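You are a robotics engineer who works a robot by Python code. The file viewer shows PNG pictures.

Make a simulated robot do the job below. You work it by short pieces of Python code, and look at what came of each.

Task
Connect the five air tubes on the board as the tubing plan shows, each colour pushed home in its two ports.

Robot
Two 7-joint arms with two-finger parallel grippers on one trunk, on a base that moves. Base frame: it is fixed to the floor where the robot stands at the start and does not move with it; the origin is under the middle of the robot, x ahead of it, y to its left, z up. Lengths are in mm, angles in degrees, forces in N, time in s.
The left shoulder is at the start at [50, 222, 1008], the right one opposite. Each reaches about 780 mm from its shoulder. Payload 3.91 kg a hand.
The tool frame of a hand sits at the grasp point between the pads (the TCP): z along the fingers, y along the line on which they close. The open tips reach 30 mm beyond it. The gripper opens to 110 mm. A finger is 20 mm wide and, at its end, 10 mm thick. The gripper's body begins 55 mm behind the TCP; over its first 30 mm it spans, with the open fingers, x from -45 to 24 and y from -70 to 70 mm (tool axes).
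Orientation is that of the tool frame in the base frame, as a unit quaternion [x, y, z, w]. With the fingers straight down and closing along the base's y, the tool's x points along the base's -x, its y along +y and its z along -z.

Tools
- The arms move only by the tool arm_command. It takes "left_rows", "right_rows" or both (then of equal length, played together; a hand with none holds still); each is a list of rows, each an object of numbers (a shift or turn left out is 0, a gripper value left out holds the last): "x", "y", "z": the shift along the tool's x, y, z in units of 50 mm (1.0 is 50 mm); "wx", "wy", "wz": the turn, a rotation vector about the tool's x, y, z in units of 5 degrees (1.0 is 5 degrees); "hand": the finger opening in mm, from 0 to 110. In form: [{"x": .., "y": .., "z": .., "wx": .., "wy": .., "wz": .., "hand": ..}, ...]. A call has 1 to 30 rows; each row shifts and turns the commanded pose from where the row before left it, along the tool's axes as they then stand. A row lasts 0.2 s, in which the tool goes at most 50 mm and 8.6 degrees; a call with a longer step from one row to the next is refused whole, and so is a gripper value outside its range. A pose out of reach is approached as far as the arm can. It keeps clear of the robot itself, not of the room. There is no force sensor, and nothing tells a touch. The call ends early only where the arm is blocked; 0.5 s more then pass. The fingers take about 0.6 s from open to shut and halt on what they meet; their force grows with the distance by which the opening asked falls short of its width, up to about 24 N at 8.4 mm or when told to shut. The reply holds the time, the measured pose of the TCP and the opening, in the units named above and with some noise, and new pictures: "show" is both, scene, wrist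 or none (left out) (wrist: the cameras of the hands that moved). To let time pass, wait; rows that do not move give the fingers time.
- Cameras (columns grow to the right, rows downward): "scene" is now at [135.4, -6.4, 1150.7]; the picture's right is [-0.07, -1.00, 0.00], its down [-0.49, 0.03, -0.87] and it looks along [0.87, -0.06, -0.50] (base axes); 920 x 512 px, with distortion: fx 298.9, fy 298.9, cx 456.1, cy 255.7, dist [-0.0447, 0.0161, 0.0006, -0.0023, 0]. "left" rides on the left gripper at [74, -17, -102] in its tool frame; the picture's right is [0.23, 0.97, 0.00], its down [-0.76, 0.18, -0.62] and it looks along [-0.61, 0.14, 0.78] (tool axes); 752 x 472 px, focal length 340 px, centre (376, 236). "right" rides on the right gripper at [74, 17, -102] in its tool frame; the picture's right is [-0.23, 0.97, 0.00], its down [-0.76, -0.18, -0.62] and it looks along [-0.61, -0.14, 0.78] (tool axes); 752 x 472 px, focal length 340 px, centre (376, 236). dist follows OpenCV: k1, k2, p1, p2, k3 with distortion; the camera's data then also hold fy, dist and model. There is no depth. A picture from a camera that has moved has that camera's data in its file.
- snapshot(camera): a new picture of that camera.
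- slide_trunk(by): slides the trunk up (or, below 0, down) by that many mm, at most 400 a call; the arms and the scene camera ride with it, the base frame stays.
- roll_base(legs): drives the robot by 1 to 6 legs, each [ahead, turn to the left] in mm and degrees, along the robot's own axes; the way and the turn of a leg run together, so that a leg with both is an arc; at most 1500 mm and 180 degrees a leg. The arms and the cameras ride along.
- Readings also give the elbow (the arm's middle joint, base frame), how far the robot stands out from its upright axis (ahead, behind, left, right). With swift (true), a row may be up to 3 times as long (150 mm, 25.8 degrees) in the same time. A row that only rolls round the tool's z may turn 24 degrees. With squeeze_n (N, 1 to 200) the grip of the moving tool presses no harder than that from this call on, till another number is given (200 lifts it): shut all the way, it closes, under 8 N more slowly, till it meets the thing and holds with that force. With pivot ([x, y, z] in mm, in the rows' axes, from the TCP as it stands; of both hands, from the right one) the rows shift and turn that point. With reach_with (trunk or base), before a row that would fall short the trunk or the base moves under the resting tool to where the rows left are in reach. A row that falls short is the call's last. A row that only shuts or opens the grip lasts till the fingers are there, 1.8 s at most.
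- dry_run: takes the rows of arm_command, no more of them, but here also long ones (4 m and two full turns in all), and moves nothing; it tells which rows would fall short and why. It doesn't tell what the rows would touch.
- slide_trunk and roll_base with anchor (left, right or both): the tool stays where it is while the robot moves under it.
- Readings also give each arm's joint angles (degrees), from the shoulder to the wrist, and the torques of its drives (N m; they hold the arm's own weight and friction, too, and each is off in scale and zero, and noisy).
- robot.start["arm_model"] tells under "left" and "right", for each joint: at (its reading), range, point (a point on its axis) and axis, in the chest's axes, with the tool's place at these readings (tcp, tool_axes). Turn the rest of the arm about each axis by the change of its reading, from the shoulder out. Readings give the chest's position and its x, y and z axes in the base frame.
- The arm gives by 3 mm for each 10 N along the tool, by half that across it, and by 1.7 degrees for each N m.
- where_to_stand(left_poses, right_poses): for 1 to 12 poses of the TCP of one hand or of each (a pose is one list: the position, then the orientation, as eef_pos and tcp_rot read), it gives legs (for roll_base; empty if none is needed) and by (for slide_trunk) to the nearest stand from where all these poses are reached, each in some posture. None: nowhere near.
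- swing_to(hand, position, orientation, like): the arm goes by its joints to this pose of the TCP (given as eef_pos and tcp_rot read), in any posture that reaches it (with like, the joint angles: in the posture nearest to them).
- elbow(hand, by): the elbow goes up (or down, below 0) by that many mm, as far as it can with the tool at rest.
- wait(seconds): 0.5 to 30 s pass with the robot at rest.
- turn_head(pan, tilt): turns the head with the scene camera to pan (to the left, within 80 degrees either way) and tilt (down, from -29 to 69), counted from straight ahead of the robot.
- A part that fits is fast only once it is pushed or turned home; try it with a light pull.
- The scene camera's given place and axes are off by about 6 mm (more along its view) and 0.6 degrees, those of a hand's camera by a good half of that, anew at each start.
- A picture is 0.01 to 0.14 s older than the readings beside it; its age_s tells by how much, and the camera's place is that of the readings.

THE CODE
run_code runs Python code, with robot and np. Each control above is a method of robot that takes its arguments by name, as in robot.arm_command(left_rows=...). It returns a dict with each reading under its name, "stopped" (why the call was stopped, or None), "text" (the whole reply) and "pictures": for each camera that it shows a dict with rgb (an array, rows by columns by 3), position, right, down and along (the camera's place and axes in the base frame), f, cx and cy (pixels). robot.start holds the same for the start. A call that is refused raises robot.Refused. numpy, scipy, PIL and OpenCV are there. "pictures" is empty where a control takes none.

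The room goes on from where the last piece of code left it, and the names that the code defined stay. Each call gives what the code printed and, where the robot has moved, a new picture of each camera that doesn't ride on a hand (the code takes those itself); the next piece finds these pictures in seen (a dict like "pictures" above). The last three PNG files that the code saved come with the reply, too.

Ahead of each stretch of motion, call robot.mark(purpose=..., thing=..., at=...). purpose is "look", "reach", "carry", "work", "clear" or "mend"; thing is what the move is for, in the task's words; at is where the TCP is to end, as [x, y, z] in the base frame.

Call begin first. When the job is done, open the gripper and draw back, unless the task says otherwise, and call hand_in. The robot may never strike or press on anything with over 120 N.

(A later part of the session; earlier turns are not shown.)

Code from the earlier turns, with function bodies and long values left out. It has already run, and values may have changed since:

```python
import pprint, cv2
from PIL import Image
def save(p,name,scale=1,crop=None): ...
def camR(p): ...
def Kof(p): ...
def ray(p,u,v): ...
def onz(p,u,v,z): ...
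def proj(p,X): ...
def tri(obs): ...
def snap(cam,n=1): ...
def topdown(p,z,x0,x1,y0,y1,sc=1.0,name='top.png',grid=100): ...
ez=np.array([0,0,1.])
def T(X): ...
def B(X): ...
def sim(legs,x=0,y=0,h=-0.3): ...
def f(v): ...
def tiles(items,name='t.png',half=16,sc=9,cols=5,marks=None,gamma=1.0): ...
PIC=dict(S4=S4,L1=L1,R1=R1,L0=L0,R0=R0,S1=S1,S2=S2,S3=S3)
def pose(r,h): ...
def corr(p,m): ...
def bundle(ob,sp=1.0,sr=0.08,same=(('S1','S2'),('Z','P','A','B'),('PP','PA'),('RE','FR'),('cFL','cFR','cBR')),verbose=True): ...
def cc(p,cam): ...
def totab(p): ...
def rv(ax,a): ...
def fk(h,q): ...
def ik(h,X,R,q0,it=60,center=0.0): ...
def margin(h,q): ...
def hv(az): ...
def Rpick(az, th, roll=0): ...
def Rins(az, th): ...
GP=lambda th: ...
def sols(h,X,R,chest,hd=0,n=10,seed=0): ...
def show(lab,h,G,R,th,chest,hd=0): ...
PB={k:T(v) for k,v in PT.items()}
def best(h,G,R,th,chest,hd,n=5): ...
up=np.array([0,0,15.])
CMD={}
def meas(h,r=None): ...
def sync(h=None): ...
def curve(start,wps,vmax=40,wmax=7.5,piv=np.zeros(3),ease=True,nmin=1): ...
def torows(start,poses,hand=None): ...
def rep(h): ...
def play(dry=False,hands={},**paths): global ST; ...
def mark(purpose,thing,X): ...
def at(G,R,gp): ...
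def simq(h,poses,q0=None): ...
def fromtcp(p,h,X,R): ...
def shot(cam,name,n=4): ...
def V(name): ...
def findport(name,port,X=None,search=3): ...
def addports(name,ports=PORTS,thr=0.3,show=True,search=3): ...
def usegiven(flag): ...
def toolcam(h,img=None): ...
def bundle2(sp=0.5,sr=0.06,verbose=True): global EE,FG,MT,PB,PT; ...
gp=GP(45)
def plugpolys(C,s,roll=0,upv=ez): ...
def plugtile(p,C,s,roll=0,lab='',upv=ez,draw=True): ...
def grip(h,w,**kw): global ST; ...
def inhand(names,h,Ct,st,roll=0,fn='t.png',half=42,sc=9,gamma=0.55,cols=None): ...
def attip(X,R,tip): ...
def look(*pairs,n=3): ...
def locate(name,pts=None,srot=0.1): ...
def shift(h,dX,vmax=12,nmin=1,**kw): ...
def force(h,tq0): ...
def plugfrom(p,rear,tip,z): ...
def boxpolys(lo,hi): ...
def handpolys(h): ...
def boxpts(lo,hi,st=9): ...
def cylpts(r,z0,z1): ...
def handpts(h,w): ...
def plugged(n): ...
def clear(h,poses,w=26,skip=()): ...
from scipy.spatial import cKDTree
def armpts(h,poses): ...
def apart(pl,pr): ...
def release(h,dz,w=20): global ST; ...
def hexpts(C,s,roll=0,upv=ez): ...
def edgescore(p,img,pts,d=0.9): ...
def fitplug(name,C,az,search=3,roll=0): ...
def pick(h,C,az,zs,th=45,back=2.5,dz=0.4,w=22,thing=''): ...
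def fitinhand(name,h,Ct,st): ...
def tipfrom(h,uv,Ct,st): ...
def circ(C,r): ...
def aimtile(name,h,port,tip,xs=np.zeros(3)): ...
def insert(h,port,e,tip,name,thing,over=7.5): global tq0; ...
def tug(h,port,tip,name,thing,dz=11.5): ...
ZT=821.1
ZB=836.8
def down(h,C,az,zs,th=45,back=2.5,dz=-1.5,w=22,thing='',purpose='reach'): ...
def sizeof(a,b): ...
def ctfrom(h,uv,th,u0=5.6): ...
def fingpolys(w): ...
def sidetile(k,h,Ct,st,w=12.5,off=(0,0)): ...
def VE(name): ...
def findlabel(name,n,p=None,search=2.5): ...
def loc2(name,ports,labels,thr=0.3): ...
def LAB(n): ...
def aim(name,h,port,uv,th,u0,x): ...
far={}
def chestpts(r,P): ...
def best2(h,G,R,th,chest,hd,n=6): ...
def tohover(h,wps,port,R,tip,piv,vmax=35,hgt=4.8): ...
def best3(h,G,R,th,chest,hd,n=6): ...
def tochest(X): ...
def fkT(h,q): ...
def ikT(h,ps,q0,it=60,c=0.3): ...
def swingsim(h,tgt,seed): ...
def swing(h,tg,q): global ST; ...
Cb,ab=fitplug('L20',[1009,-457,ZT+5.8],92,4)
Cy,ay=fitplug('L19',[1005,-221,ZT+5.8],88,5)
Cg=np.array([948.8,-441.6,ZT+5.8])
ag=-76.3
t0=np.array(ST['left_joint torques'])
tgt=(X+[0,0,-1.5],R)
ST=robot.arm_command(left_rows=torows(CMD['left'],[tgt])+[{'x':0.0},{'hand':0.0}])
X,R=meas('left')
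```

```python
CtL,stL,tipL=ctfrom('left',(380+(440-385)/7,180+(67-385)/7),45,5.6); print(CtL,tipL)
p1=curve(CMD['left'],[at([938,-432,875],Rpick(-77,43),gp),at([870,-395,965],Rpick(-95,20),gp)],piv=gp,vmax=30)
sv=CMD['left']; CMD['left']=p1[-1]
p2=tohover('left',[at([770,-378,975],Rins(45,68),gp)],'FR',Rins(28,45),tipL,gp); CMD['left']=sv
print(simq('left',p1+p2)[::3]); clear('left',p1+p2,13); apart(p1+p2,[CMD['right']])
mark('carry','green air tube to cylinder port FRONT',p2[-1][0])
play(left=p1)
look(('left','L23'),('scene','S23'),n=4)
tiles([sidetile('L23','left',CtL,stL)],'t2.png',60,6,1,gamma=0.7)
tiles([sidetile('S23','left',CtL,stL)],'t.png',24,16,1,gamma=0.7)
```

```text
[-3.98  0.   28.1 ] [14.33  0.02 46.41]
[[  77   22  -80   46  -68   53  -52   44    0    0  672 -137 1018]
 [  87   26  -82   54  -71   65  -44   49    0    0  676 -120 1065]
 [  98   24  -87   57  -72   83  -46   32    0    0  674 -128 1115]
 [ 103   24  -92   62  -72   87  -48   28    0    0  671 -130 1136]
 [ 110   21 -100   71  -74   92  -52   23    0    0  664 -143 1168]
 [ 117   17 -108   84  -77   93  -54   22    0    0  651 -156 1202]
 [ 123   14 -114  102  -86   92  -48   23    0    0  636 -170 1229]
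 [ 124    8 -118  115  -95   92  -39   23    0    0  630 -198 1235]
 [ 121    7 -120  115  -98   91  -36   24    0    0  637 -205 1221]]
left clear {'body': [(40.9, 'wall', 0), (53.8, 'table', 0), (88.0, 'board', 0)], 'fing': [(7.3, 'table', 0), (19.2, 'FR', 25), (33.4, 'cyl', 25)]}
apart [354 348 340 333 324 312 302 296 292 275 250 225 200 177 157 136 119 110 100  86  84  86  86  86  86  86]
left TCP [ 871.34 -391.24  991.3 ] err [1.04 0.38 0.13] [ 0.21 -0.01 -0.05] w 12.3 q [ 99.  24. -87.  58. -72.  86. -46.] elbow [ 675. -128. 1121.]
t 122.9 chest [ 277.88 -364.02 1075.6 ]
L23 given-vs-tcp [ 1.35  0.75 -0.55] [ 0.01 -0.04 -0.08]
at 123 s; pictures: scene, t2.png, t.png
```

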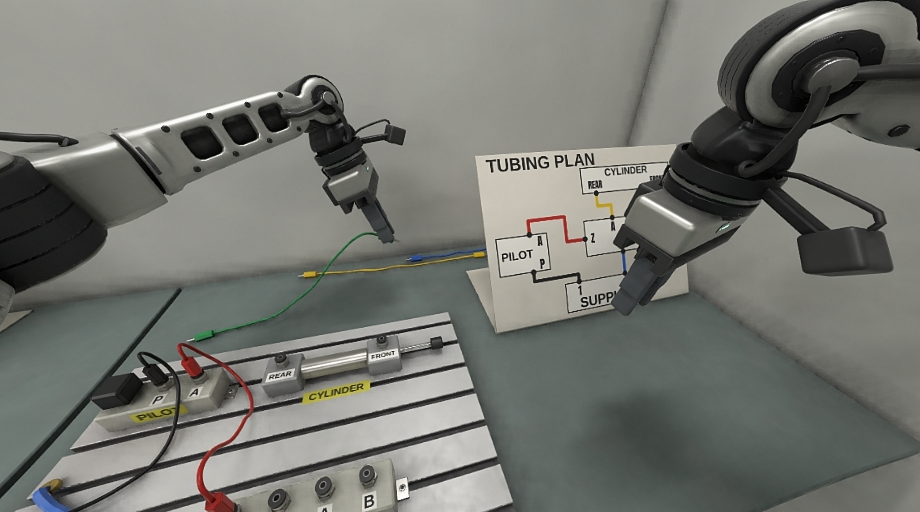

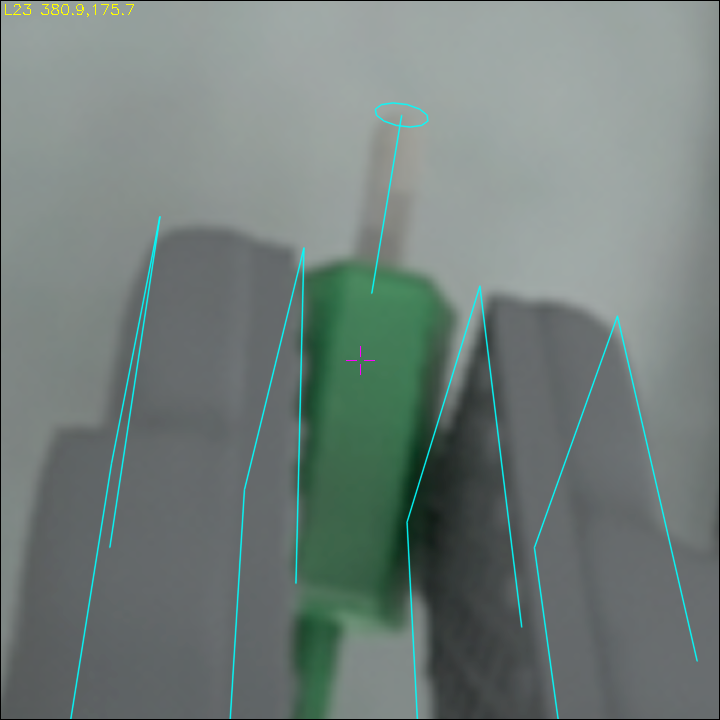

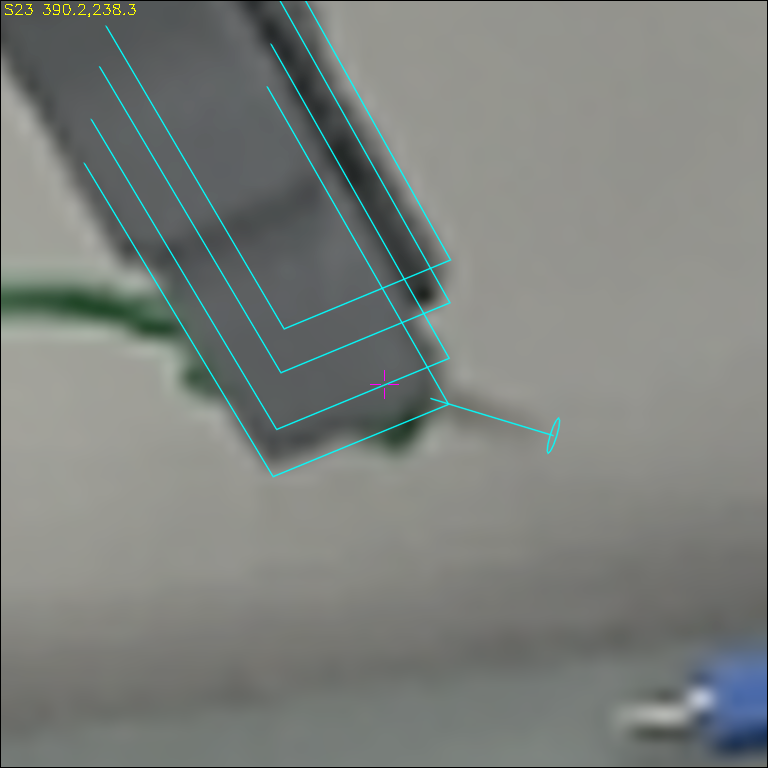

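```python
play(left=p2)
look(('left','L24'),('scene','S24'))
x=loc2('L24',['FR','RE'],[],thr=0.5); X,R=meas('left'); print('tip vis',X+x[:3]+R@tipL-PB['FR'])
a=aimtile('L24','left','FR',tipL,x[:3]); tiles([a[:4],a],'t.png',32,10,2,gamma=0.8); save(PIC['L24'],'l.png',1.5)
ims=[topdown(p,868,690,745,-395,-345,8,None,10) for p in (VE('L6'),V('L24'),VE('R2'))]
Image.fromarray(np.hstack(ims)).save('t2.png')
```

```text
left TCP [ 701.55 -378.61  929.5 ] err [-0.28  2.12 -0.22] [-0.23  0.13  0.19] w 12.3 q [ 114.   11. -114.  116. -104.   99.  -37.] elbow [ 658. -192. 1190.]
t 126.7 chest [ 277.85 -365.18 1077.4 ]
L24 given-vs-tcp [ 0.41 -2.36 -0.64] [ 0.11 -0.07  0.07]
FR [1.71 1.25] 0.3 | RE [ 0.05 -0.96] 0.62 | 
L24 shift [-0.27 -0.24 -0.77] rot [-0.01  0.01 -0.  ] sd [0.91 0.67 0.57] res [ 0.   -0.02]
tip vis [-0.67  1.76  3.72]
at 127 s; pictures: scene, t.png, l.png, t2.png
```

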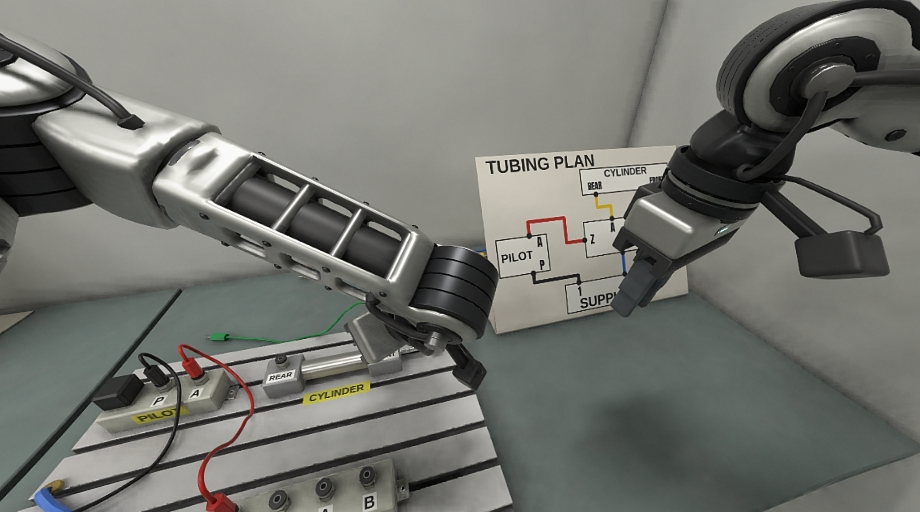

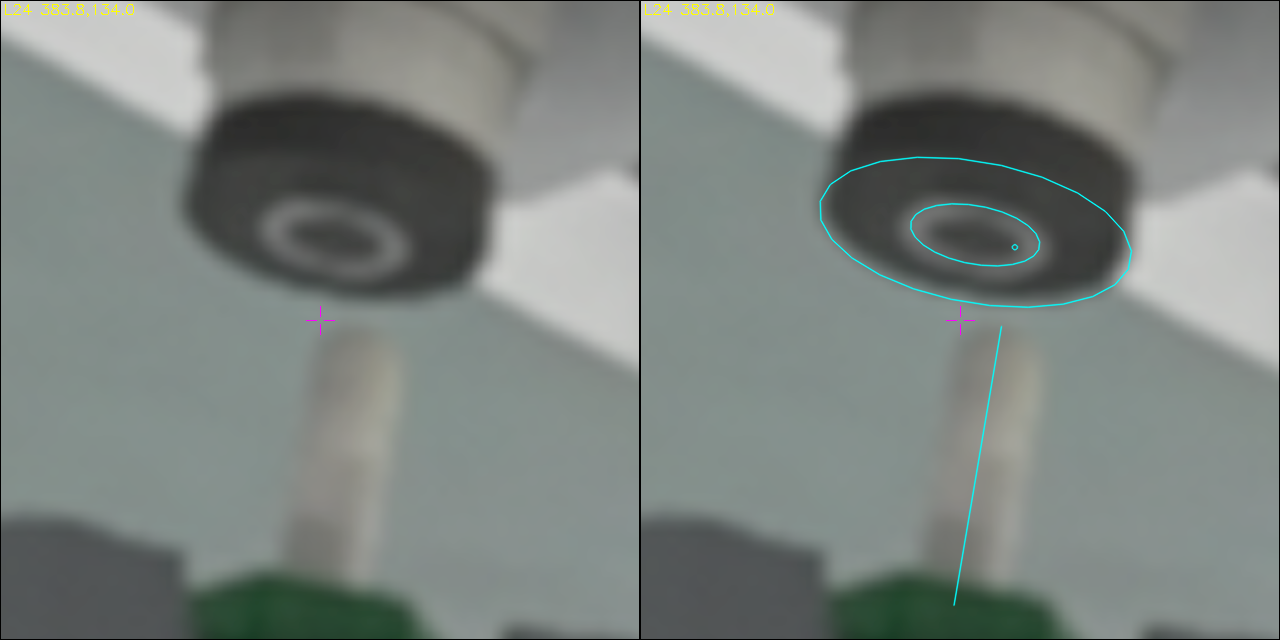

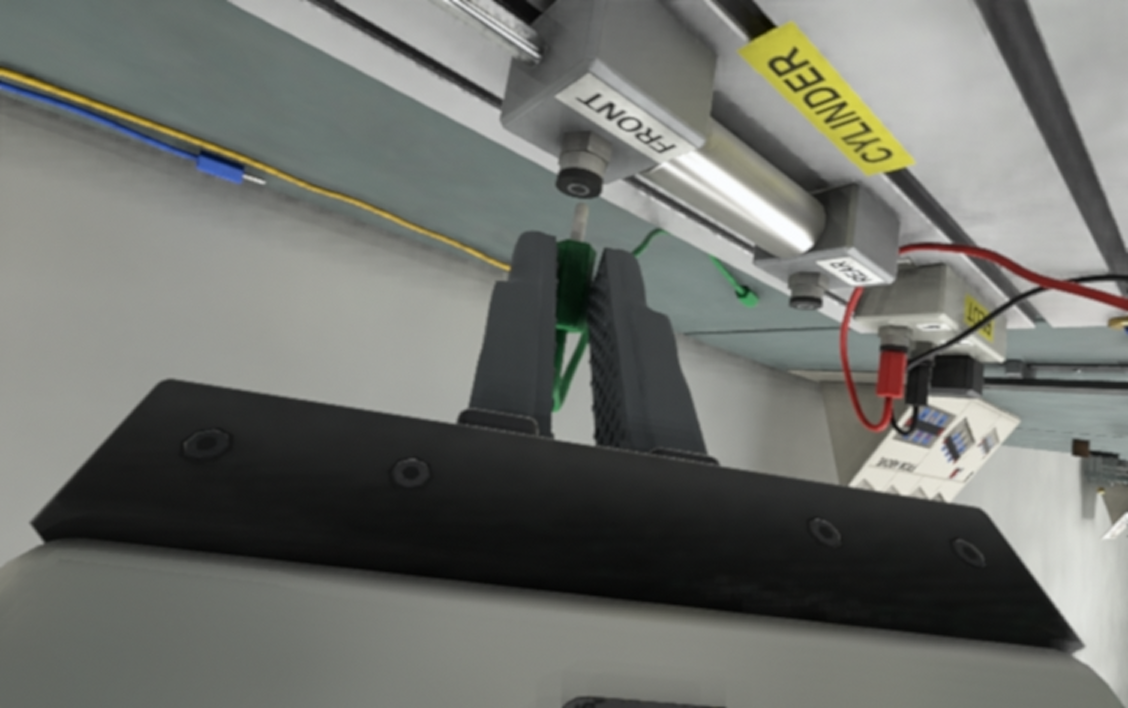

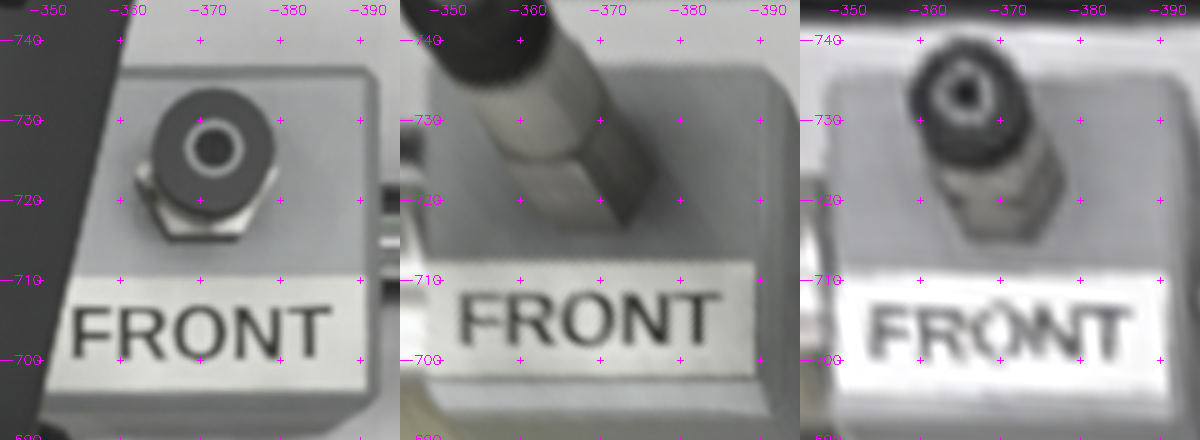

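```python
def patchpt(ref,name,C,hd,hl):
    C=np.array(C,float); sc=6
    f=lambda p,m: cv2.GaussianBlur(cv2.cvtColor(topdown(p,C[2],C[0]-hd-m,C[0]+hd+m,C[1]-hl-m,C[1]+hl+m,sc,None,0),cv2.COLOR_RGB2GRAY).astype(np.float32),(0,0),2.0)
    a=f(ref,0); b=f(V(name),4); m=cv2.matchTemplate(b,a,cv2.TM_CCOEFF_NORMED); i,j=np.unravel_index(m.argmax(),m.shape)
    def sub(v): return (v[0]-v[2])/(2*(v[0]-2*v[1]+v[2]))
    di=i+sub(m[i-1:i+2,j])-4*sc; dj=j+sub(m[i,j-1:j+2])-4*sc; off=np.array([-di,-dj,0])/sc
    print('patch',C,off[:2],round(float(m.max()),2),end=' | '); return (C,proj(V(name),C+off))
pts={'FR':(PB['FR'],findport('L24','FR')[0]),'RE':(PB['RE'],findport('L24','RE')[0]),'a':patchpt(VE('L6'),'L24',[703.5,-362,868],6,6),'b':patchpt(VE('L6'),'L24',[703.5,-382,868],6,7)}
print(); x=locate('L24',pts); del pts['RE']; x2=locate('L24',pts)
tipL,e=aim('L24','left','FR',(388.1,134.5),45,5.6,(x+x2)/2)
```

```text
patch [ 703.5 -362.   868. ] [1.75 1.5 ] 0.95 | patch [ 703.5 -382.   868. ] [1.79 1.46] 0.95 | 
L24 shift [-1.85 -1.46 -0.32] rot [ 0.19 -0.02 -0.09] sd [0.39 0.2  0.36] res [ 0.33  0.14 -0.21  0.43 -0.1  -0.27 -0.08 -0.12]
L24 shift [-1.39 -1.15 -0.25] rot [-0.02 -0.01  0.02] sd [0.47 0.39 0.41] res [ 0.13  0.27 -0.07 -0.07 -0.05 -0.18]
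offset [-2.07  0.79  4.14]
at 127 s; pictures: none, as the robot has not moved
```

```python
def ptsFR(name): return {'FR':(PB['FR'],findport(name,'FR')[0]),'a':patchpt(VE('L6'),name,[703.5,-362,868],6,6),'b':patchpt(VE('L6'),name,[703.5,-382,868],6,7)}
shift('left',[1.9,-0.8,-1.0])
look(('left','L25'))
x=locate('L25',ptsFR('L25')); tipL,e=aim('L25','left','FR',(388.1,134.5),45,5.6,x)
a=aimtile('L25','left','FR',tipL,x[:3]); tiles([a[:4],a],'t.png',32,8,2,gamma=0.8)
```

```text
left TCP [ 702.28 -380.98  927.3 ] err [-1.44  0.54 -1.42] [-0.23  0.13  0.19] w 12.3 q [ 113.   11. -114.  115. -104.   99.  -37.] elbow [ 657. -194. 1184.]
t 127.5 chest [ 277.77 -365.13 1077.4 ]
L25 given-vs-tcp [-0.02 -1.62 -0.35] [-0.01 -0.02 -0.01]
patch [ 703.5 -362.   868. ] [-0.1 -0.4] 0.93 | patch [ 703.5 -382.   868. ] [-0.14 -0.27] 0.94 | L25 shift [-0.55 -0.22  0.54] rot [-0.01 -0.02  0.02] sd [0.46 0.39 0.41] res [ 0.12  0.18 -0.03 -0.09 -0.07 -0.07]
offset [-0.27 -0.49  2.77]
at 127 s; pictures: scene, t.png
```

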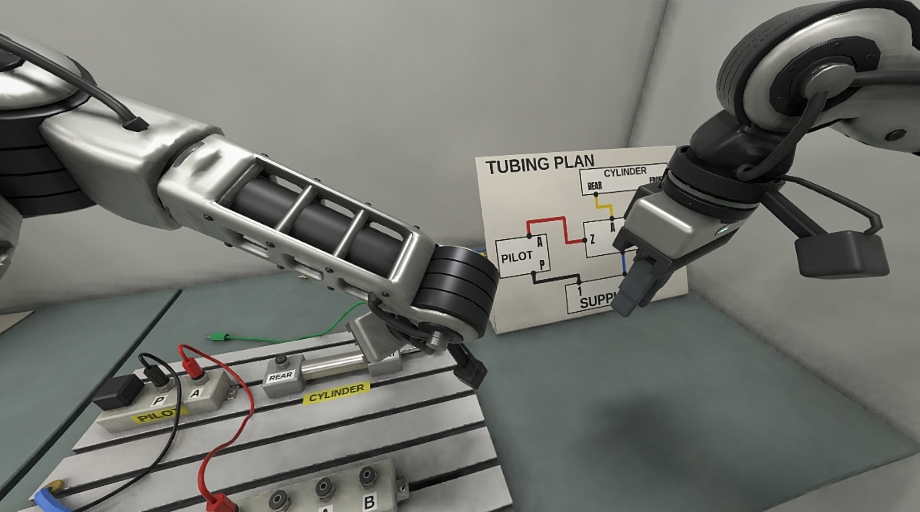

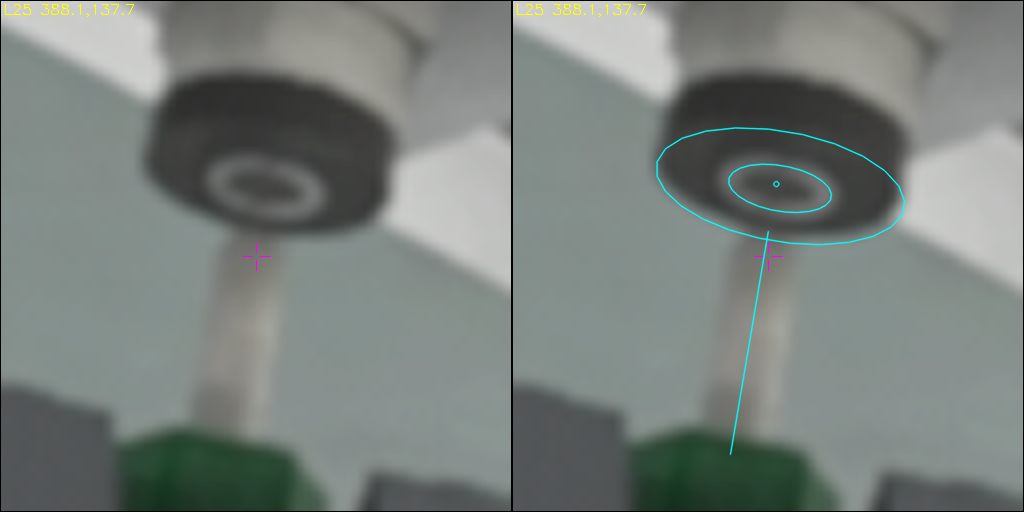

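```python
insert('left','FR',e,tipL,'L26','green air tube into cylinder port FRONT',over=7.0)
tiles([(PIC[k],384,165,k) for k in ['L25','L26']],'t.png',50,7,2,gamma=0.6)
```

```text
left TCP [ 702.97 -382.14  911.3 ] err [-1.03 -1.1   5.95] [ 0.13 -0.76  0.13] w 12.3 q [ 111.   10. -116.  115. -106.   99.  -35.] elbow [ 660. -201. 1179.]
t 129.7 chest [ 277.27 -365.17 1077.7 ]
L26 given-vs-tcp [-0.68 -0.51  0.09] [-0.02  0.11 -0.1 ]
tip read [  1.64  -1.18 -13.39] F [  0.65   0.67 -15.85]
at 130 s; pictures: scene, t.png
```

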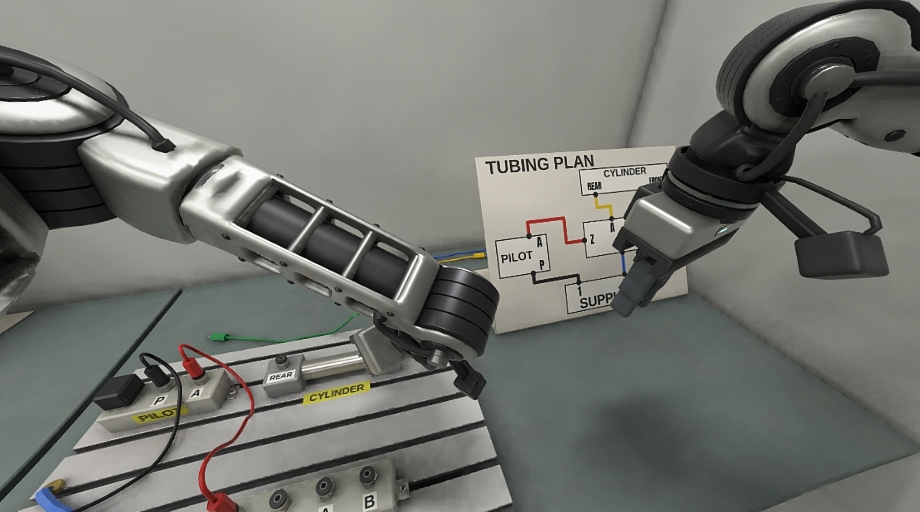

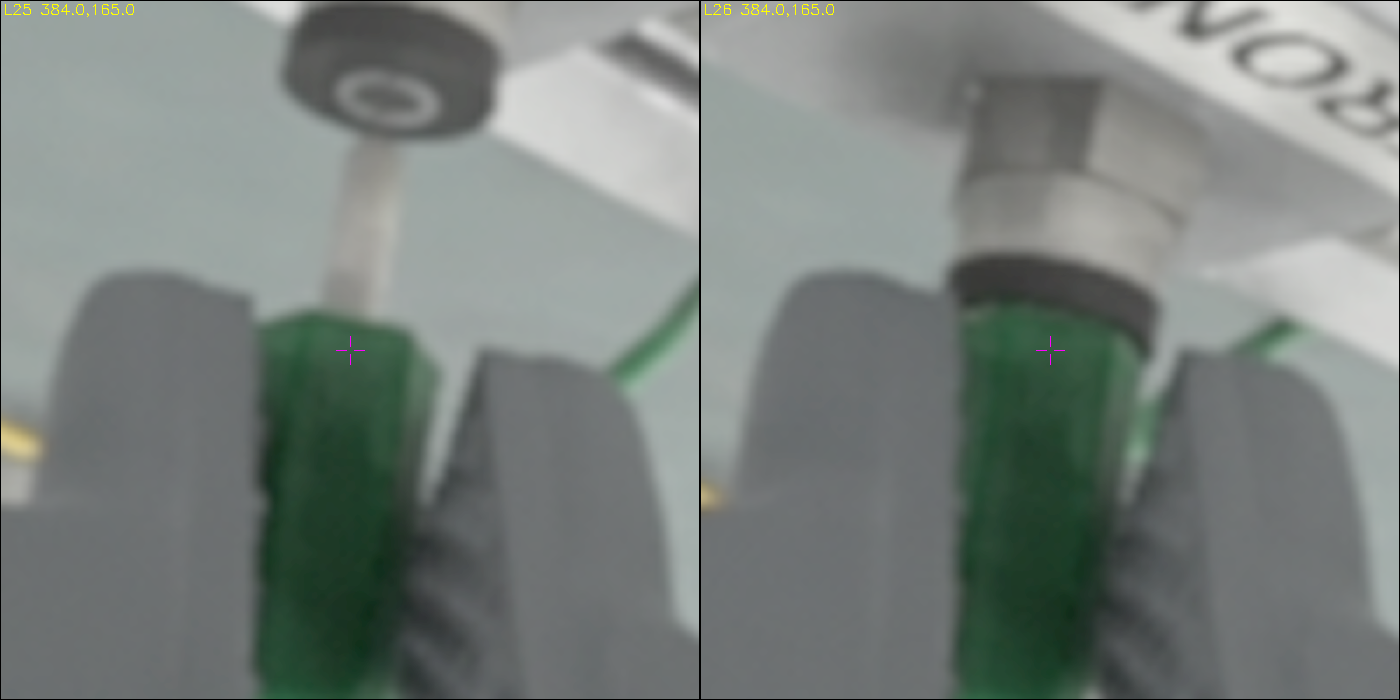

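```python
tug('left','FR',tipL,'L27','green air tube at cylinder port FRONT',dz=8.5)
tiles([(PIC[k],384,160,k) for k in ['L26','L27']],'t.png',34,8,2,gamma=0.6)
look(('scene','S25'),n=5)
C,az=plugfrom(V('S25'),(227,338.5),(204.5,337),ZT+6); C,az=fitplug('S25',C,az)
tiles([plugtile(V('S25'),C,hv(az))],'t2.png',26,10,1,gamma=0.7)
topdown(V('S25'),826,700,1050,-500,0,2.4,'t3.png',50);
```

```text
left TCP [ 703.75 -381.1   912.2 ] err [-0.24 -0.06 -1.65] [-0.22  0.38  0.18] w 12.3 q [ 112.   10. -116.  115. -106.   98.  -36.] elbow [ 659. -196. 1178.]
t 130.7 chest [ 277.01 -365.   1076.2 ]
L27 given-vs-tcp [ 0.5  -0.12  0.03] [ 0.13 -0.09  0.02]
tip read [  1.56  -0.39 -12.96] F [-0.52 -0.09  8.75]
C [845.08 -96.45 827.1 ] az 71.1 len 41.6
S25 C [847.38 -95.38 827.1 ] az 76.2 score 6.6
at 131 s; pictures: scene, t.png, t2.png, t3.png
```

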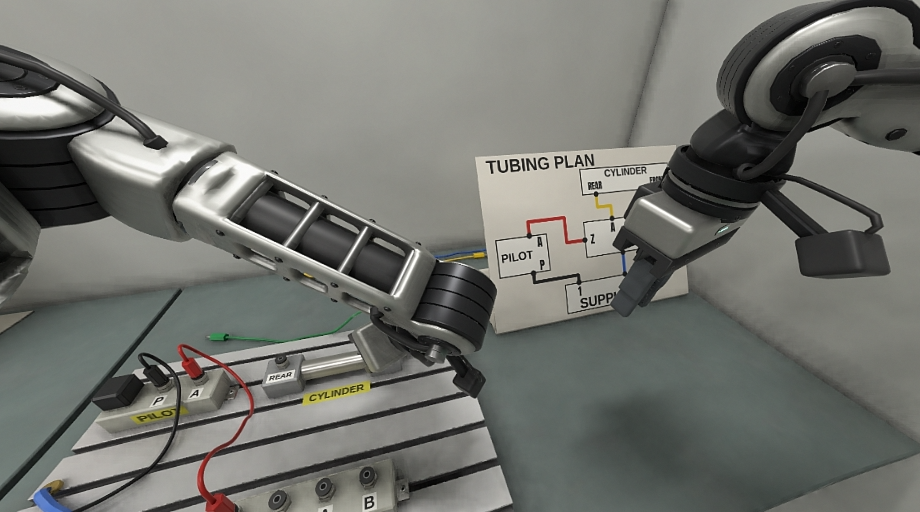

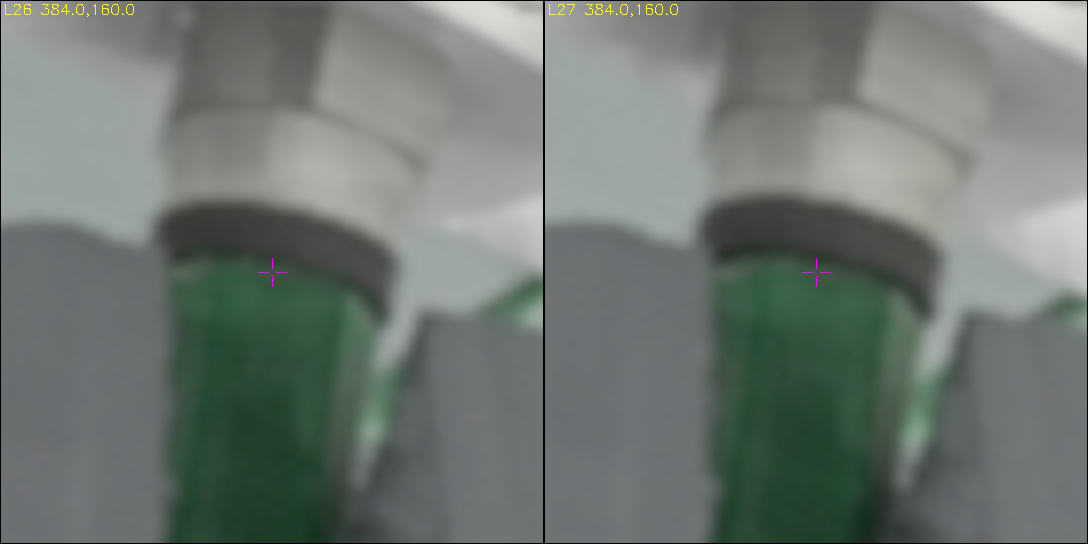

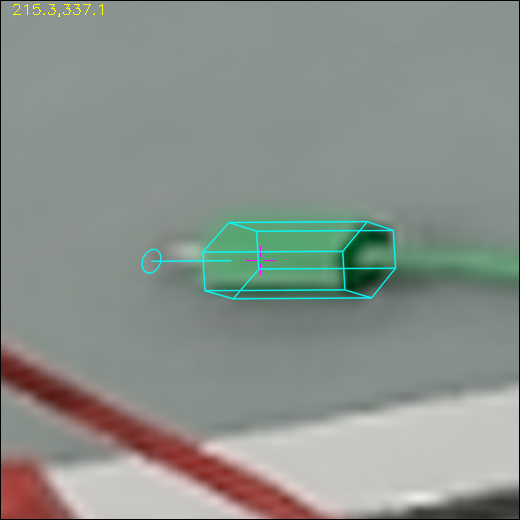

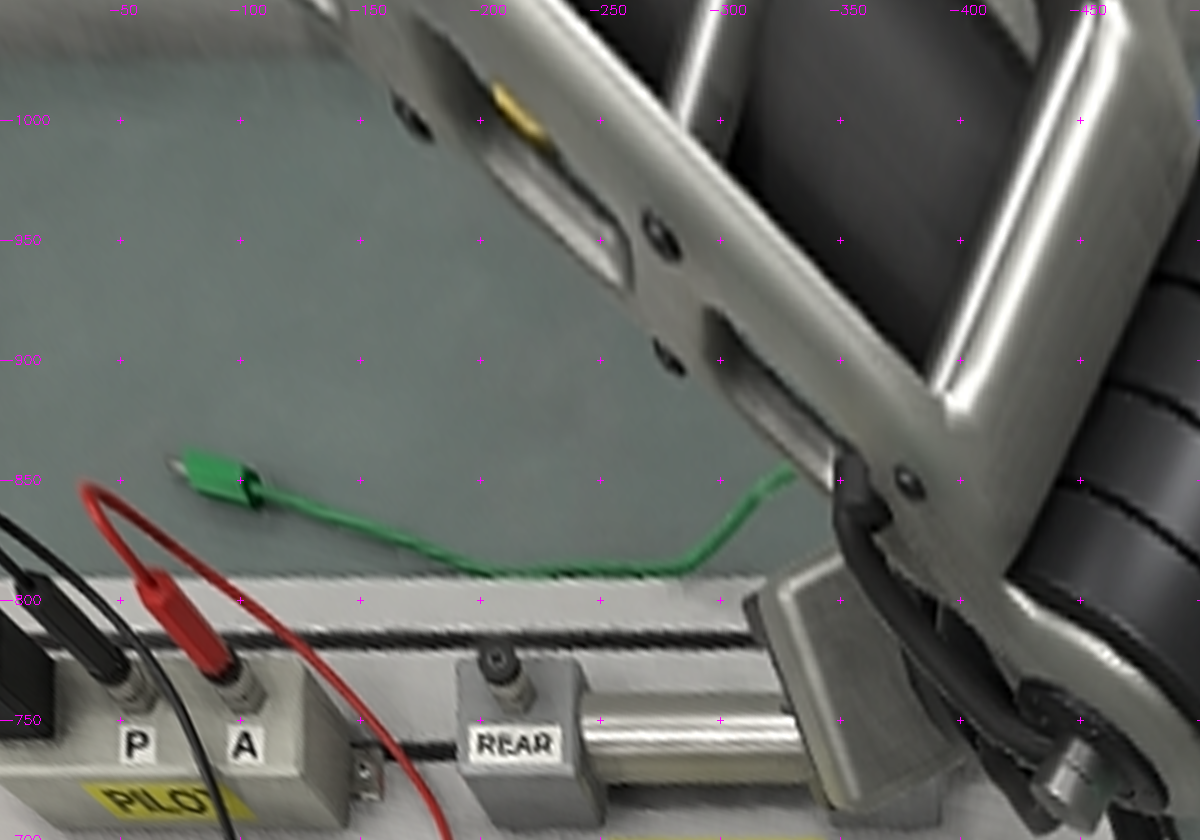

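```python
plugged('FR')
X,R=CMD['left']; mark('clear','green air tube at cylinder port FRONT',X-45*R[:,2])
release('left',-1.8)
X0,R=CMD['left']; Cg=np.array([849,-95.3,ZT+5.8]); ag=73
pl=curve((X0,R),[(X0-40*R[:,2]+[0,0,15],R),at([750,-290,1000],Rpick(150,-5),gp),at([825,-140,960],Rpick(85,35),gp),at(np.r_[(Cg-2.5*hv(ag))[:2],ZT+61],Rpick(ag,45),gp)],piv=gp,vmax=40)
print(len(pl));print(simq('left',pl)[::3]); clear('left',pl,20); apart(pl,[CMD['right']]); clear('left',[at(Cg-2.5*hv(ag),Rpick(ag,45),gp)],22,skip=('table',)); play(dry=True,left=pl);
```

```text
left TCP [ 703.41 -381.82  911.4 ] err [-0.59 -0.79 -0.65] [ 0.05 -0.24  0.07] w 20.2 q [ 112.   10. -116.  115. -106.   98.  -36.] elbow [ 660. -197. 1177.]
26
[[ 116    8 -117  115 -102   96  -35   19    0    0  648 -206 1199]
 [ 128   18 -112  120  -92   89  -53   24    0    0  623 -149 1248]
 [ 126   36 -106  120  -87   85  -86   24    0    0  621  -60 1219]
 [ 121   45 -101  112  -77   88 -120   27    0    0  616  -18 1188]
 [ 117   46 -100   99  -70   96 -150   19    0    0  621  -16 1174]
 [ 102   44  -82   89  -78  115 -172    0    4    1  644  -32 1126]
 [ 107   44  -93  101  -79  115 -172    0   70   12  640  -30 1141]
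 [ 111   41 -108  113  -87  115 -172    0  121   20  640  -41 1156]
 [ 120   20 -147  113  -99   88 -172    0  124   23  649 -133 1202]]
left clear {'body': [(46.3, 'plugPA', 25), (61.3, 'PA', 25), (64.0, 'plugPP', 25)], 'fing': [(0.8, 'plugFR', 0), (17.0, 'FR', 0), (28.2, 'cyl', 0)]}
apart [ 83  79  97 124 152 170 190 210 230 248 265 277 288 299 310 321 329 311 292 273 255 240 251 261 289 258]
left clear {'body': [(29.9, 'board', 0), (37.7, 'pilot', 0), (42.0, 'PA', 0)], 'fing': [(20.4, 'board', 0), (72.7, 'pilot', 0), (76.0, 'PA', 0)]}
DRY 26 left hand would fall short: row 17, 18, 19, 20, 21, 22, 23, 24, 25, 26 (row 17: joint 6, 7 at its end (1 is at the shoulder); short by 16.0 mm and 7.0 degrees; another posture of the arm reaches the last pose; with reach_with the robot looks for a place from which the rows are in reach)
at 132 s; pictures: scene
```

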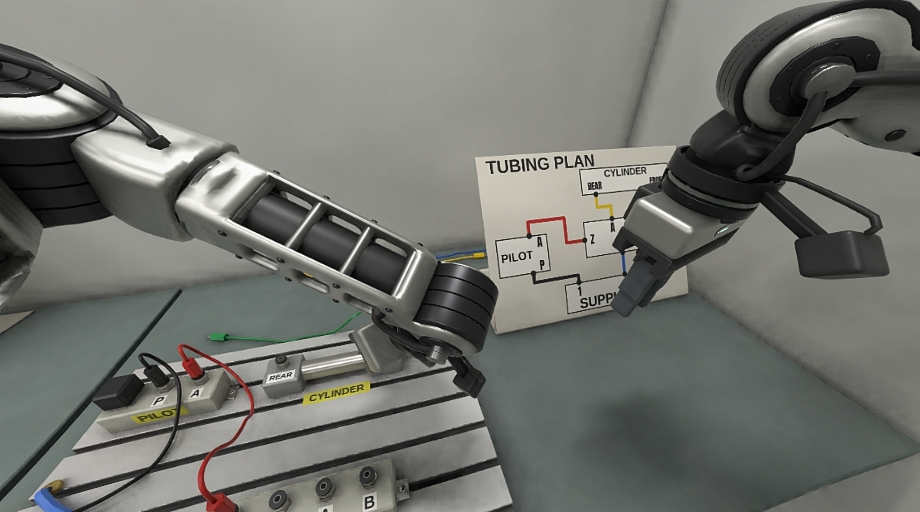

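```python
ret=curve((X0,R),[(X0-40*R[:,2]+[0,0,15],R),at([715,-340,1000],Rins(25,55),gp)],piv=gp,vmax=35)
qr=simq('left',ret)[-1][:7].astype(float); print(qr)
def swingsim2(h,q0,tgt,seed):
    q1,ep,er=ikT(h,tgt,seed); print('q1',q1.round(),round(ep,1),round(er,1))
    sw=[fkT(h,q0+(q1-q0)*t) for t in np.linspace(0,1,11)]
    print(np.array([s[0] for s in sw]).round().astype(int).tolist()); clear(h,[s[:2] for s in sw])
    O=CMD['right'][0]+np.vstack(handpts('right',20))@CMD['right'][1].T; tr=cKDTree(O)
    print('to other hand',[int(tr.query(s[0]+np.vstack(handpts(h,20))@s[1].T)[0].min()) for s in sw]); return q1
for G,azz,th in [([825,-150,975],75,40),([830,-200,1000],73,35)]:
    tg=at(G,Rpick(azz,th),gp); q1=swingsim2('left',qr,tg,[115,35,-115,85,80,-102,-45])
```

```text
[ 131.   23. -112.  119.  -86.   91.  -54.]
q1 [ 123.   38. -124.   93.   86. -105.  -47.] 0.0 0.0
[[695, -347, 1013], [651, -394, 983], [620, -453, 995], [626, -508, 1038], [676, -540, 1091], [758, -532, 1131], [846, -482, 1138], [908, -399, 1112], [924, -305, 1065], [890, -221, 1020], [822, -162, 998]]
left clear {'body': [(127.3, 'plugPA', 10), (128.1, 'card10', 5), (129.4, 'card11', 5)], 'fing': [(64.0, 'card11', 6), (66.7, 'plugFR', 1), (74.6, 'wall', 8)]}
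to other hand [143, 112, 89, 81, 59, 131, 200, 254, 266, 285, 309]
q1 [ 125.   31. -122.   86.   94. -104.  -50.] 0.0 0.0
[[695, -347, 1013], [650, -397, 986], [619, -460, 1000], [624, -519, 1046], [675, -554, 1104], [758, -550, 1147], [846, -504, 1158], [909, -426, 1134], [925, -338, 1089], [892, -262, 1045], [827, -210, 1024]]
left clear {'body': [(120.6, 'card11', 5), (121.7, 'card10', 5), (127.0, 'wall', 9)], 'fing': [(65.1, 'card11', 6), (68.7, 'plugFR', 0), (73.6, 'wall', 8)]}
to other hand [143, 109, 84, 68, 47, 122, 189, 237, 248, 267, 292]
at 132 s; pictures: none, as the robot has not moved
```

```python
def GPA(th): t=np.radians(th); return np.array([10,0,30.])+6*np.array([-np.sin(t),0,-np.cos(t)])
def RpickA(az,th): return Rpick(az+180,-th)
def RinsA(az,th): return Rpick(az,90-th)
gA=GPA(35)
hov=at(np.r_[(Cg-2.5*hv(ag))[:2],ZT+56],RpickA(ag,35),gA)
pl=curve((X0,R),[(X0-40*R[:,2]+[0,0,18],R),at([760,-290,1000],RpickA(45,35),gA),at([835,-135,950],RpickA(68,35),gA),hov],piv=gA,vmax=40)
print(len(pl));qs=simq('left',pl);print(qs[::3]); clear('left',pl,20); apart(pl,[CMD['right']]); 
gr=at(Cg-2.5*hv(ag),RpickA(ag,35),gA); clear('left',[gr],22,skip=('table',)); play(dry=True,left=pl);
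pc=curve(gr,[at([838,-112,885],RpickA(ag+3,32),gA),at([740,-230,1080],Rpick(-55,0),gA),at([690,-375,1010],RinsA(25,55),gA)],piv=gA); print(simq('left',pc,qs[-1][:7])[::3]); clear('left',pc,13)
chB=T(ST['chest position'])-150*hv(-14.2)
for azz in (15,25,35):
    Rr=RinsA(azz,35); Rc=rv(ez,np.radians(-14.2)); q,ep,er,P=ik('left',Rc.T@(PB['B']+up-Rr@gA-chB),Rc.T@Rr,[115,5,-120,115,-100,100,140],60,0.3); print(azz,q.round(),ep.round(1),er.round(1))
```

```text
14
[[ 116    8 -117  115 -102   96  -35   19    0    0  648 -208 1198]
 [ 130   15 -116  113  -87   94  -44   21    0    0  618 -161 1256]
 [ 130   31 -119  105  -86   97  -53   18    0    0  617  -81 1238]
 [ 123   42 -122   98  -95  100  -55   15    0    0  619  -29 1195]
 [ 110   49 -119   92 -106   97  -53   18    0    0  625   -4 1137]]
left clear {'body': [(50.6, 'plugPA', 13), (62.5, 'plugPP', 13), (67.7, 'PA', 13)], 'fing': [(-0.1, 'plugFR', 0), (16.4, 'FR', 0), (27.1, 'cyl', 0)]}
apart [ 83  80  83 105 138 173 211 247 279 311 340 359 370 376]
left clear {'body': [(43.7, 'board', 0), (43.7, 'pilot', 0), (44.1, 'plugPA', 0)], 'fing': [(22.3, 'board', 0), (77.8, 'pilot', 0), (79.5, 'PA', 0)]}
DRY 14 every row is in reach
[[ 101   49 -116   91 -110   94  -50   21    0    0  631   -5 1108]
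 [ 115   49 -114   92  -93  104  -45   11    0    0  620   -4 1156]
 [ 130   46 -117   91  -71  106  -29    9    0    0  597   -8 1210]
 [ 137   47 -114   93  -60  104   -6   11    0    0  579    0 1228]
 [ 137   50 -108  102  -60   97   22   18    0    0  574   12 1221]
 [ 136   48 -103  112  -67   92   54   23    0    0  579    0 1227]
 [ 136   37 -103  118  -74   90   87   25    0    0  592  -46 1251]
 [ 135   22 -107  117  -79   91  118   24    0    0  601 -123 1273]]
left clear {'body': [(43.9, 'plugPA', 0), (46.6, 'PA', 0), (49.8, 'pilot', 0)], 'fing': [(14.4, 'table', 0), (30.6, 'board', 0), (78.0, 'plugPA', 3)]}
15 [ 114.    2. -121.  124. -115.   99.  150.] 0.1 0.0
25 [ 116.   -3. -122.  116. -105.   99.  154.] 0.1 0.0
35 [ 116.   -7. -123.  109.  -96.   99.  157.] 0.1 0.0
at 132 s; pictures: scene
```

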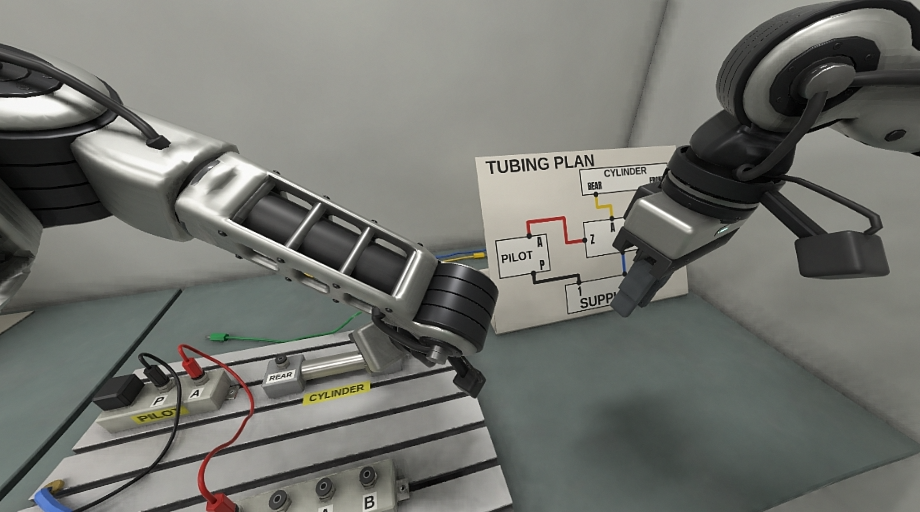

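```python
def backoff(h):
    X0,R=CMD[h]; d=-R[:,2]+0.35*ez; return [(X0+10*d,R),(X0+32*d,R)]
b=backoff('left')
pl=b+curve(b[-1],[at([760,-290,1000],RpickA(45,35),gA),at([835,-135,950],RpickA(68,35),gA),hov],piv=gA,vmax=40)
clear('left',pl,20)
mark('reach','free end of the green air tube',hov[0])
play(left=pl,hands={'left':[None]*3+[26]*(len(pl)-3)})
look(('left','L28'),('scene','S26'))
Cg1,ag1=fitplug('L28',Cg,ag,4.5)
tiles([plugtile(V('L28'),Cg1,hv(ag1))],'t.png',42,8,1,gamma=0.7); save(PIC['L28'],'l.png',1.5)
```

```text
left clear {'body': [(50.6, 'plugPA', 13), (62.5, 'plugPP', 13), (67.7, 'PA', 13)], 'fing': [(0.9, 'plugFR', 0), (14.5, 'FR', 0), (26.3, 'cyl', 0)]}
left TCP [ 844.69 -107.7   900.9 ] err [-0.95 -1.39 -0.51] [-0.06  0.16 -0.41] w 26.1 q [ 113.   47. -127.   92. -103.   92.  -51.] elbow [ 628.   -9. 1149.]
t 134.9 chest [ 278.16 -365.26 1078.7 ]
L28 given-vs-tcp [ 0.99 -0.89 -0.23] [0.   0.19 0.02]
L28 C [849.59 -97.4  826.9 ] az 75.6 score 4.8
at 135 s; pictures: scene, t.png, l.png
```

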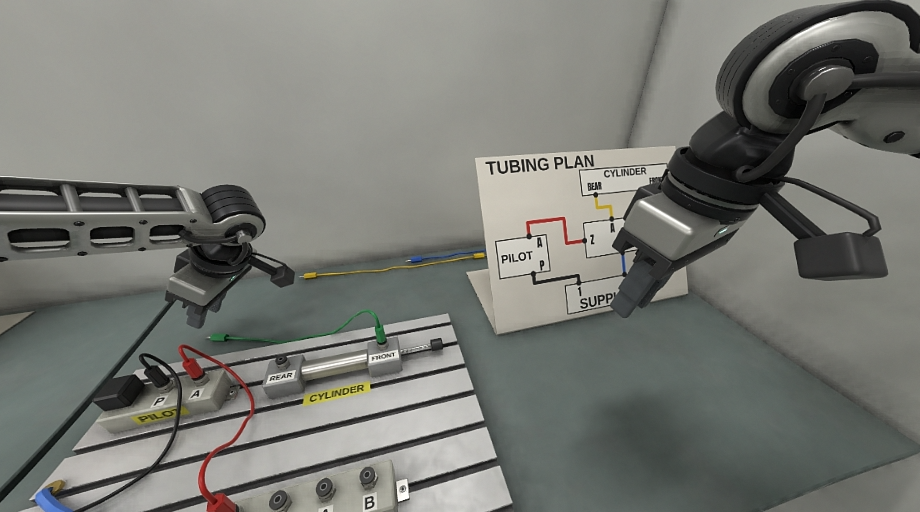

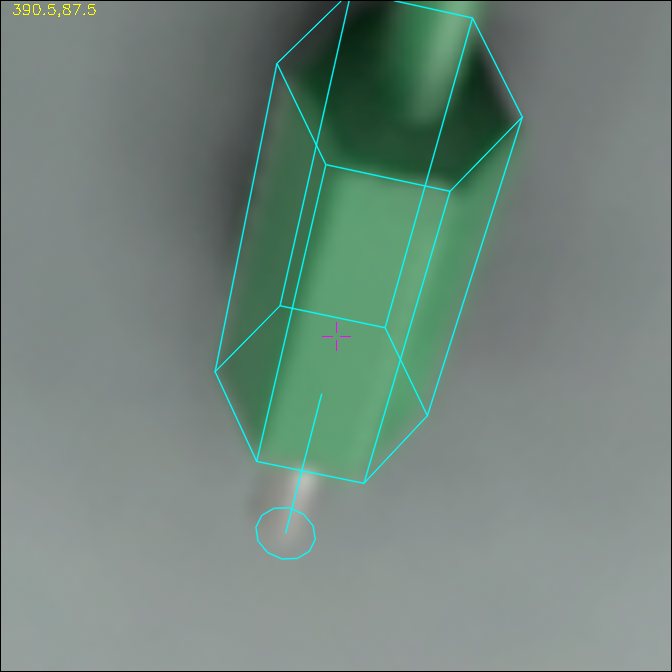

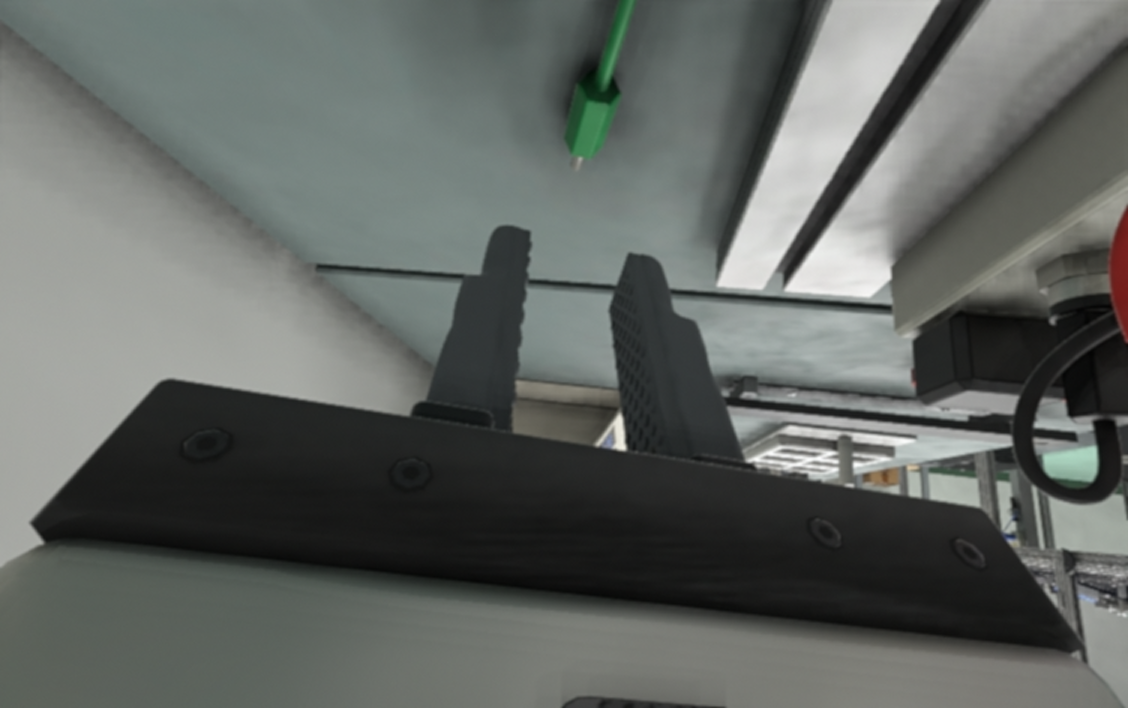

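```python
def downA(h,C,az,zs,th=35,back=2.5,dz=-2.5,w=22,thing='',purpose='reach'):
    g=GPA(th); tgt=at(np.r_[(np.array(C)-back*hv(az))[:2],zs+6+dz],RpickA(az,th),g); t0=np.array(ST[h+'_joint torques'])
    ps=curve(CMD[h],[tgt],vmax=18,piv=g); mark(purpose,thing,tgt[0]); clear(h,ps[-1:],w)
    play(**{h:ps},hands={h:w}); X,R=meas(h); print('corner above surface',((X+R@[10,0,30])[2]-zs).round(2),'F',force(h,t0))
ag=75.6; Cg=np.array([849.9,-96.3,ZT+5.8])
downA('left',Cg,ag,ZT,dz=-2.8,back=2.0,thing='free end of the green air tube')
look(('left','L29'))
grip('left',0)
look(('left','L30'))
sA=lambda th: np.array([-np.cos(np.radians(th)),0,np.sin(np.radians(th))])
uA=lambda th: np.array([-np.sin(np.radians(th)),0,-np.cos(np.radians(th))])
CtA=np.array([10,0,30.])+5.7*uA(35)+2.0*sA(35)
p=toolcam('left',PIC['L30']); t=plugtile(p,CtA,sA(35),0,'L30',upv=uA(35))
tiles([(PIC['L29'],*t[1:3]),t[:4],t],'t.png',42,6,3,gamma=0.6)
```

```text
left clear {'body': [(42.8, 'board', 0), (45.8, 'pilot', 0), (47.6, 'PA', 0)], 'fing': [(-3.0, 'table', 0), (23.5, 'board', 0), (80.1, 'pilot', 0)]}
left TCP [ 848.44 -107.97  850.  ] err [ 1.28 -1.    1.39] [ 0.15 -0.1   0.2 ] w 22.0 q [ 103.   46. -124.   88. -106.   90.  -47.] elbow [ 639.  -18. 1117.]
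t 136.4 chest [ 278.22 -365.54 1075.8 ]
corner above surface -1.38 F [ 0.56  0.61 -6.04]
L29 given-vs-tcp [ 0.85  0.81 -1.25] [ 0.19 -0.08  0.04]
left TCP [ 848.   -108.29  850.  ] err [ 0.84 -1.32  1.39] [ 0.15 -0.1   0.2 ] w 12.3 q [ 103.   46. -124.   88. -106.   90.  -47.] elbow [ 639.  -18. 1117.]
L30 given-vs-tcp [ 0.93  0.71 -1.19] [ 0.13 -0.07  0.02]
at 137 s; pictures: scene, t.png
```

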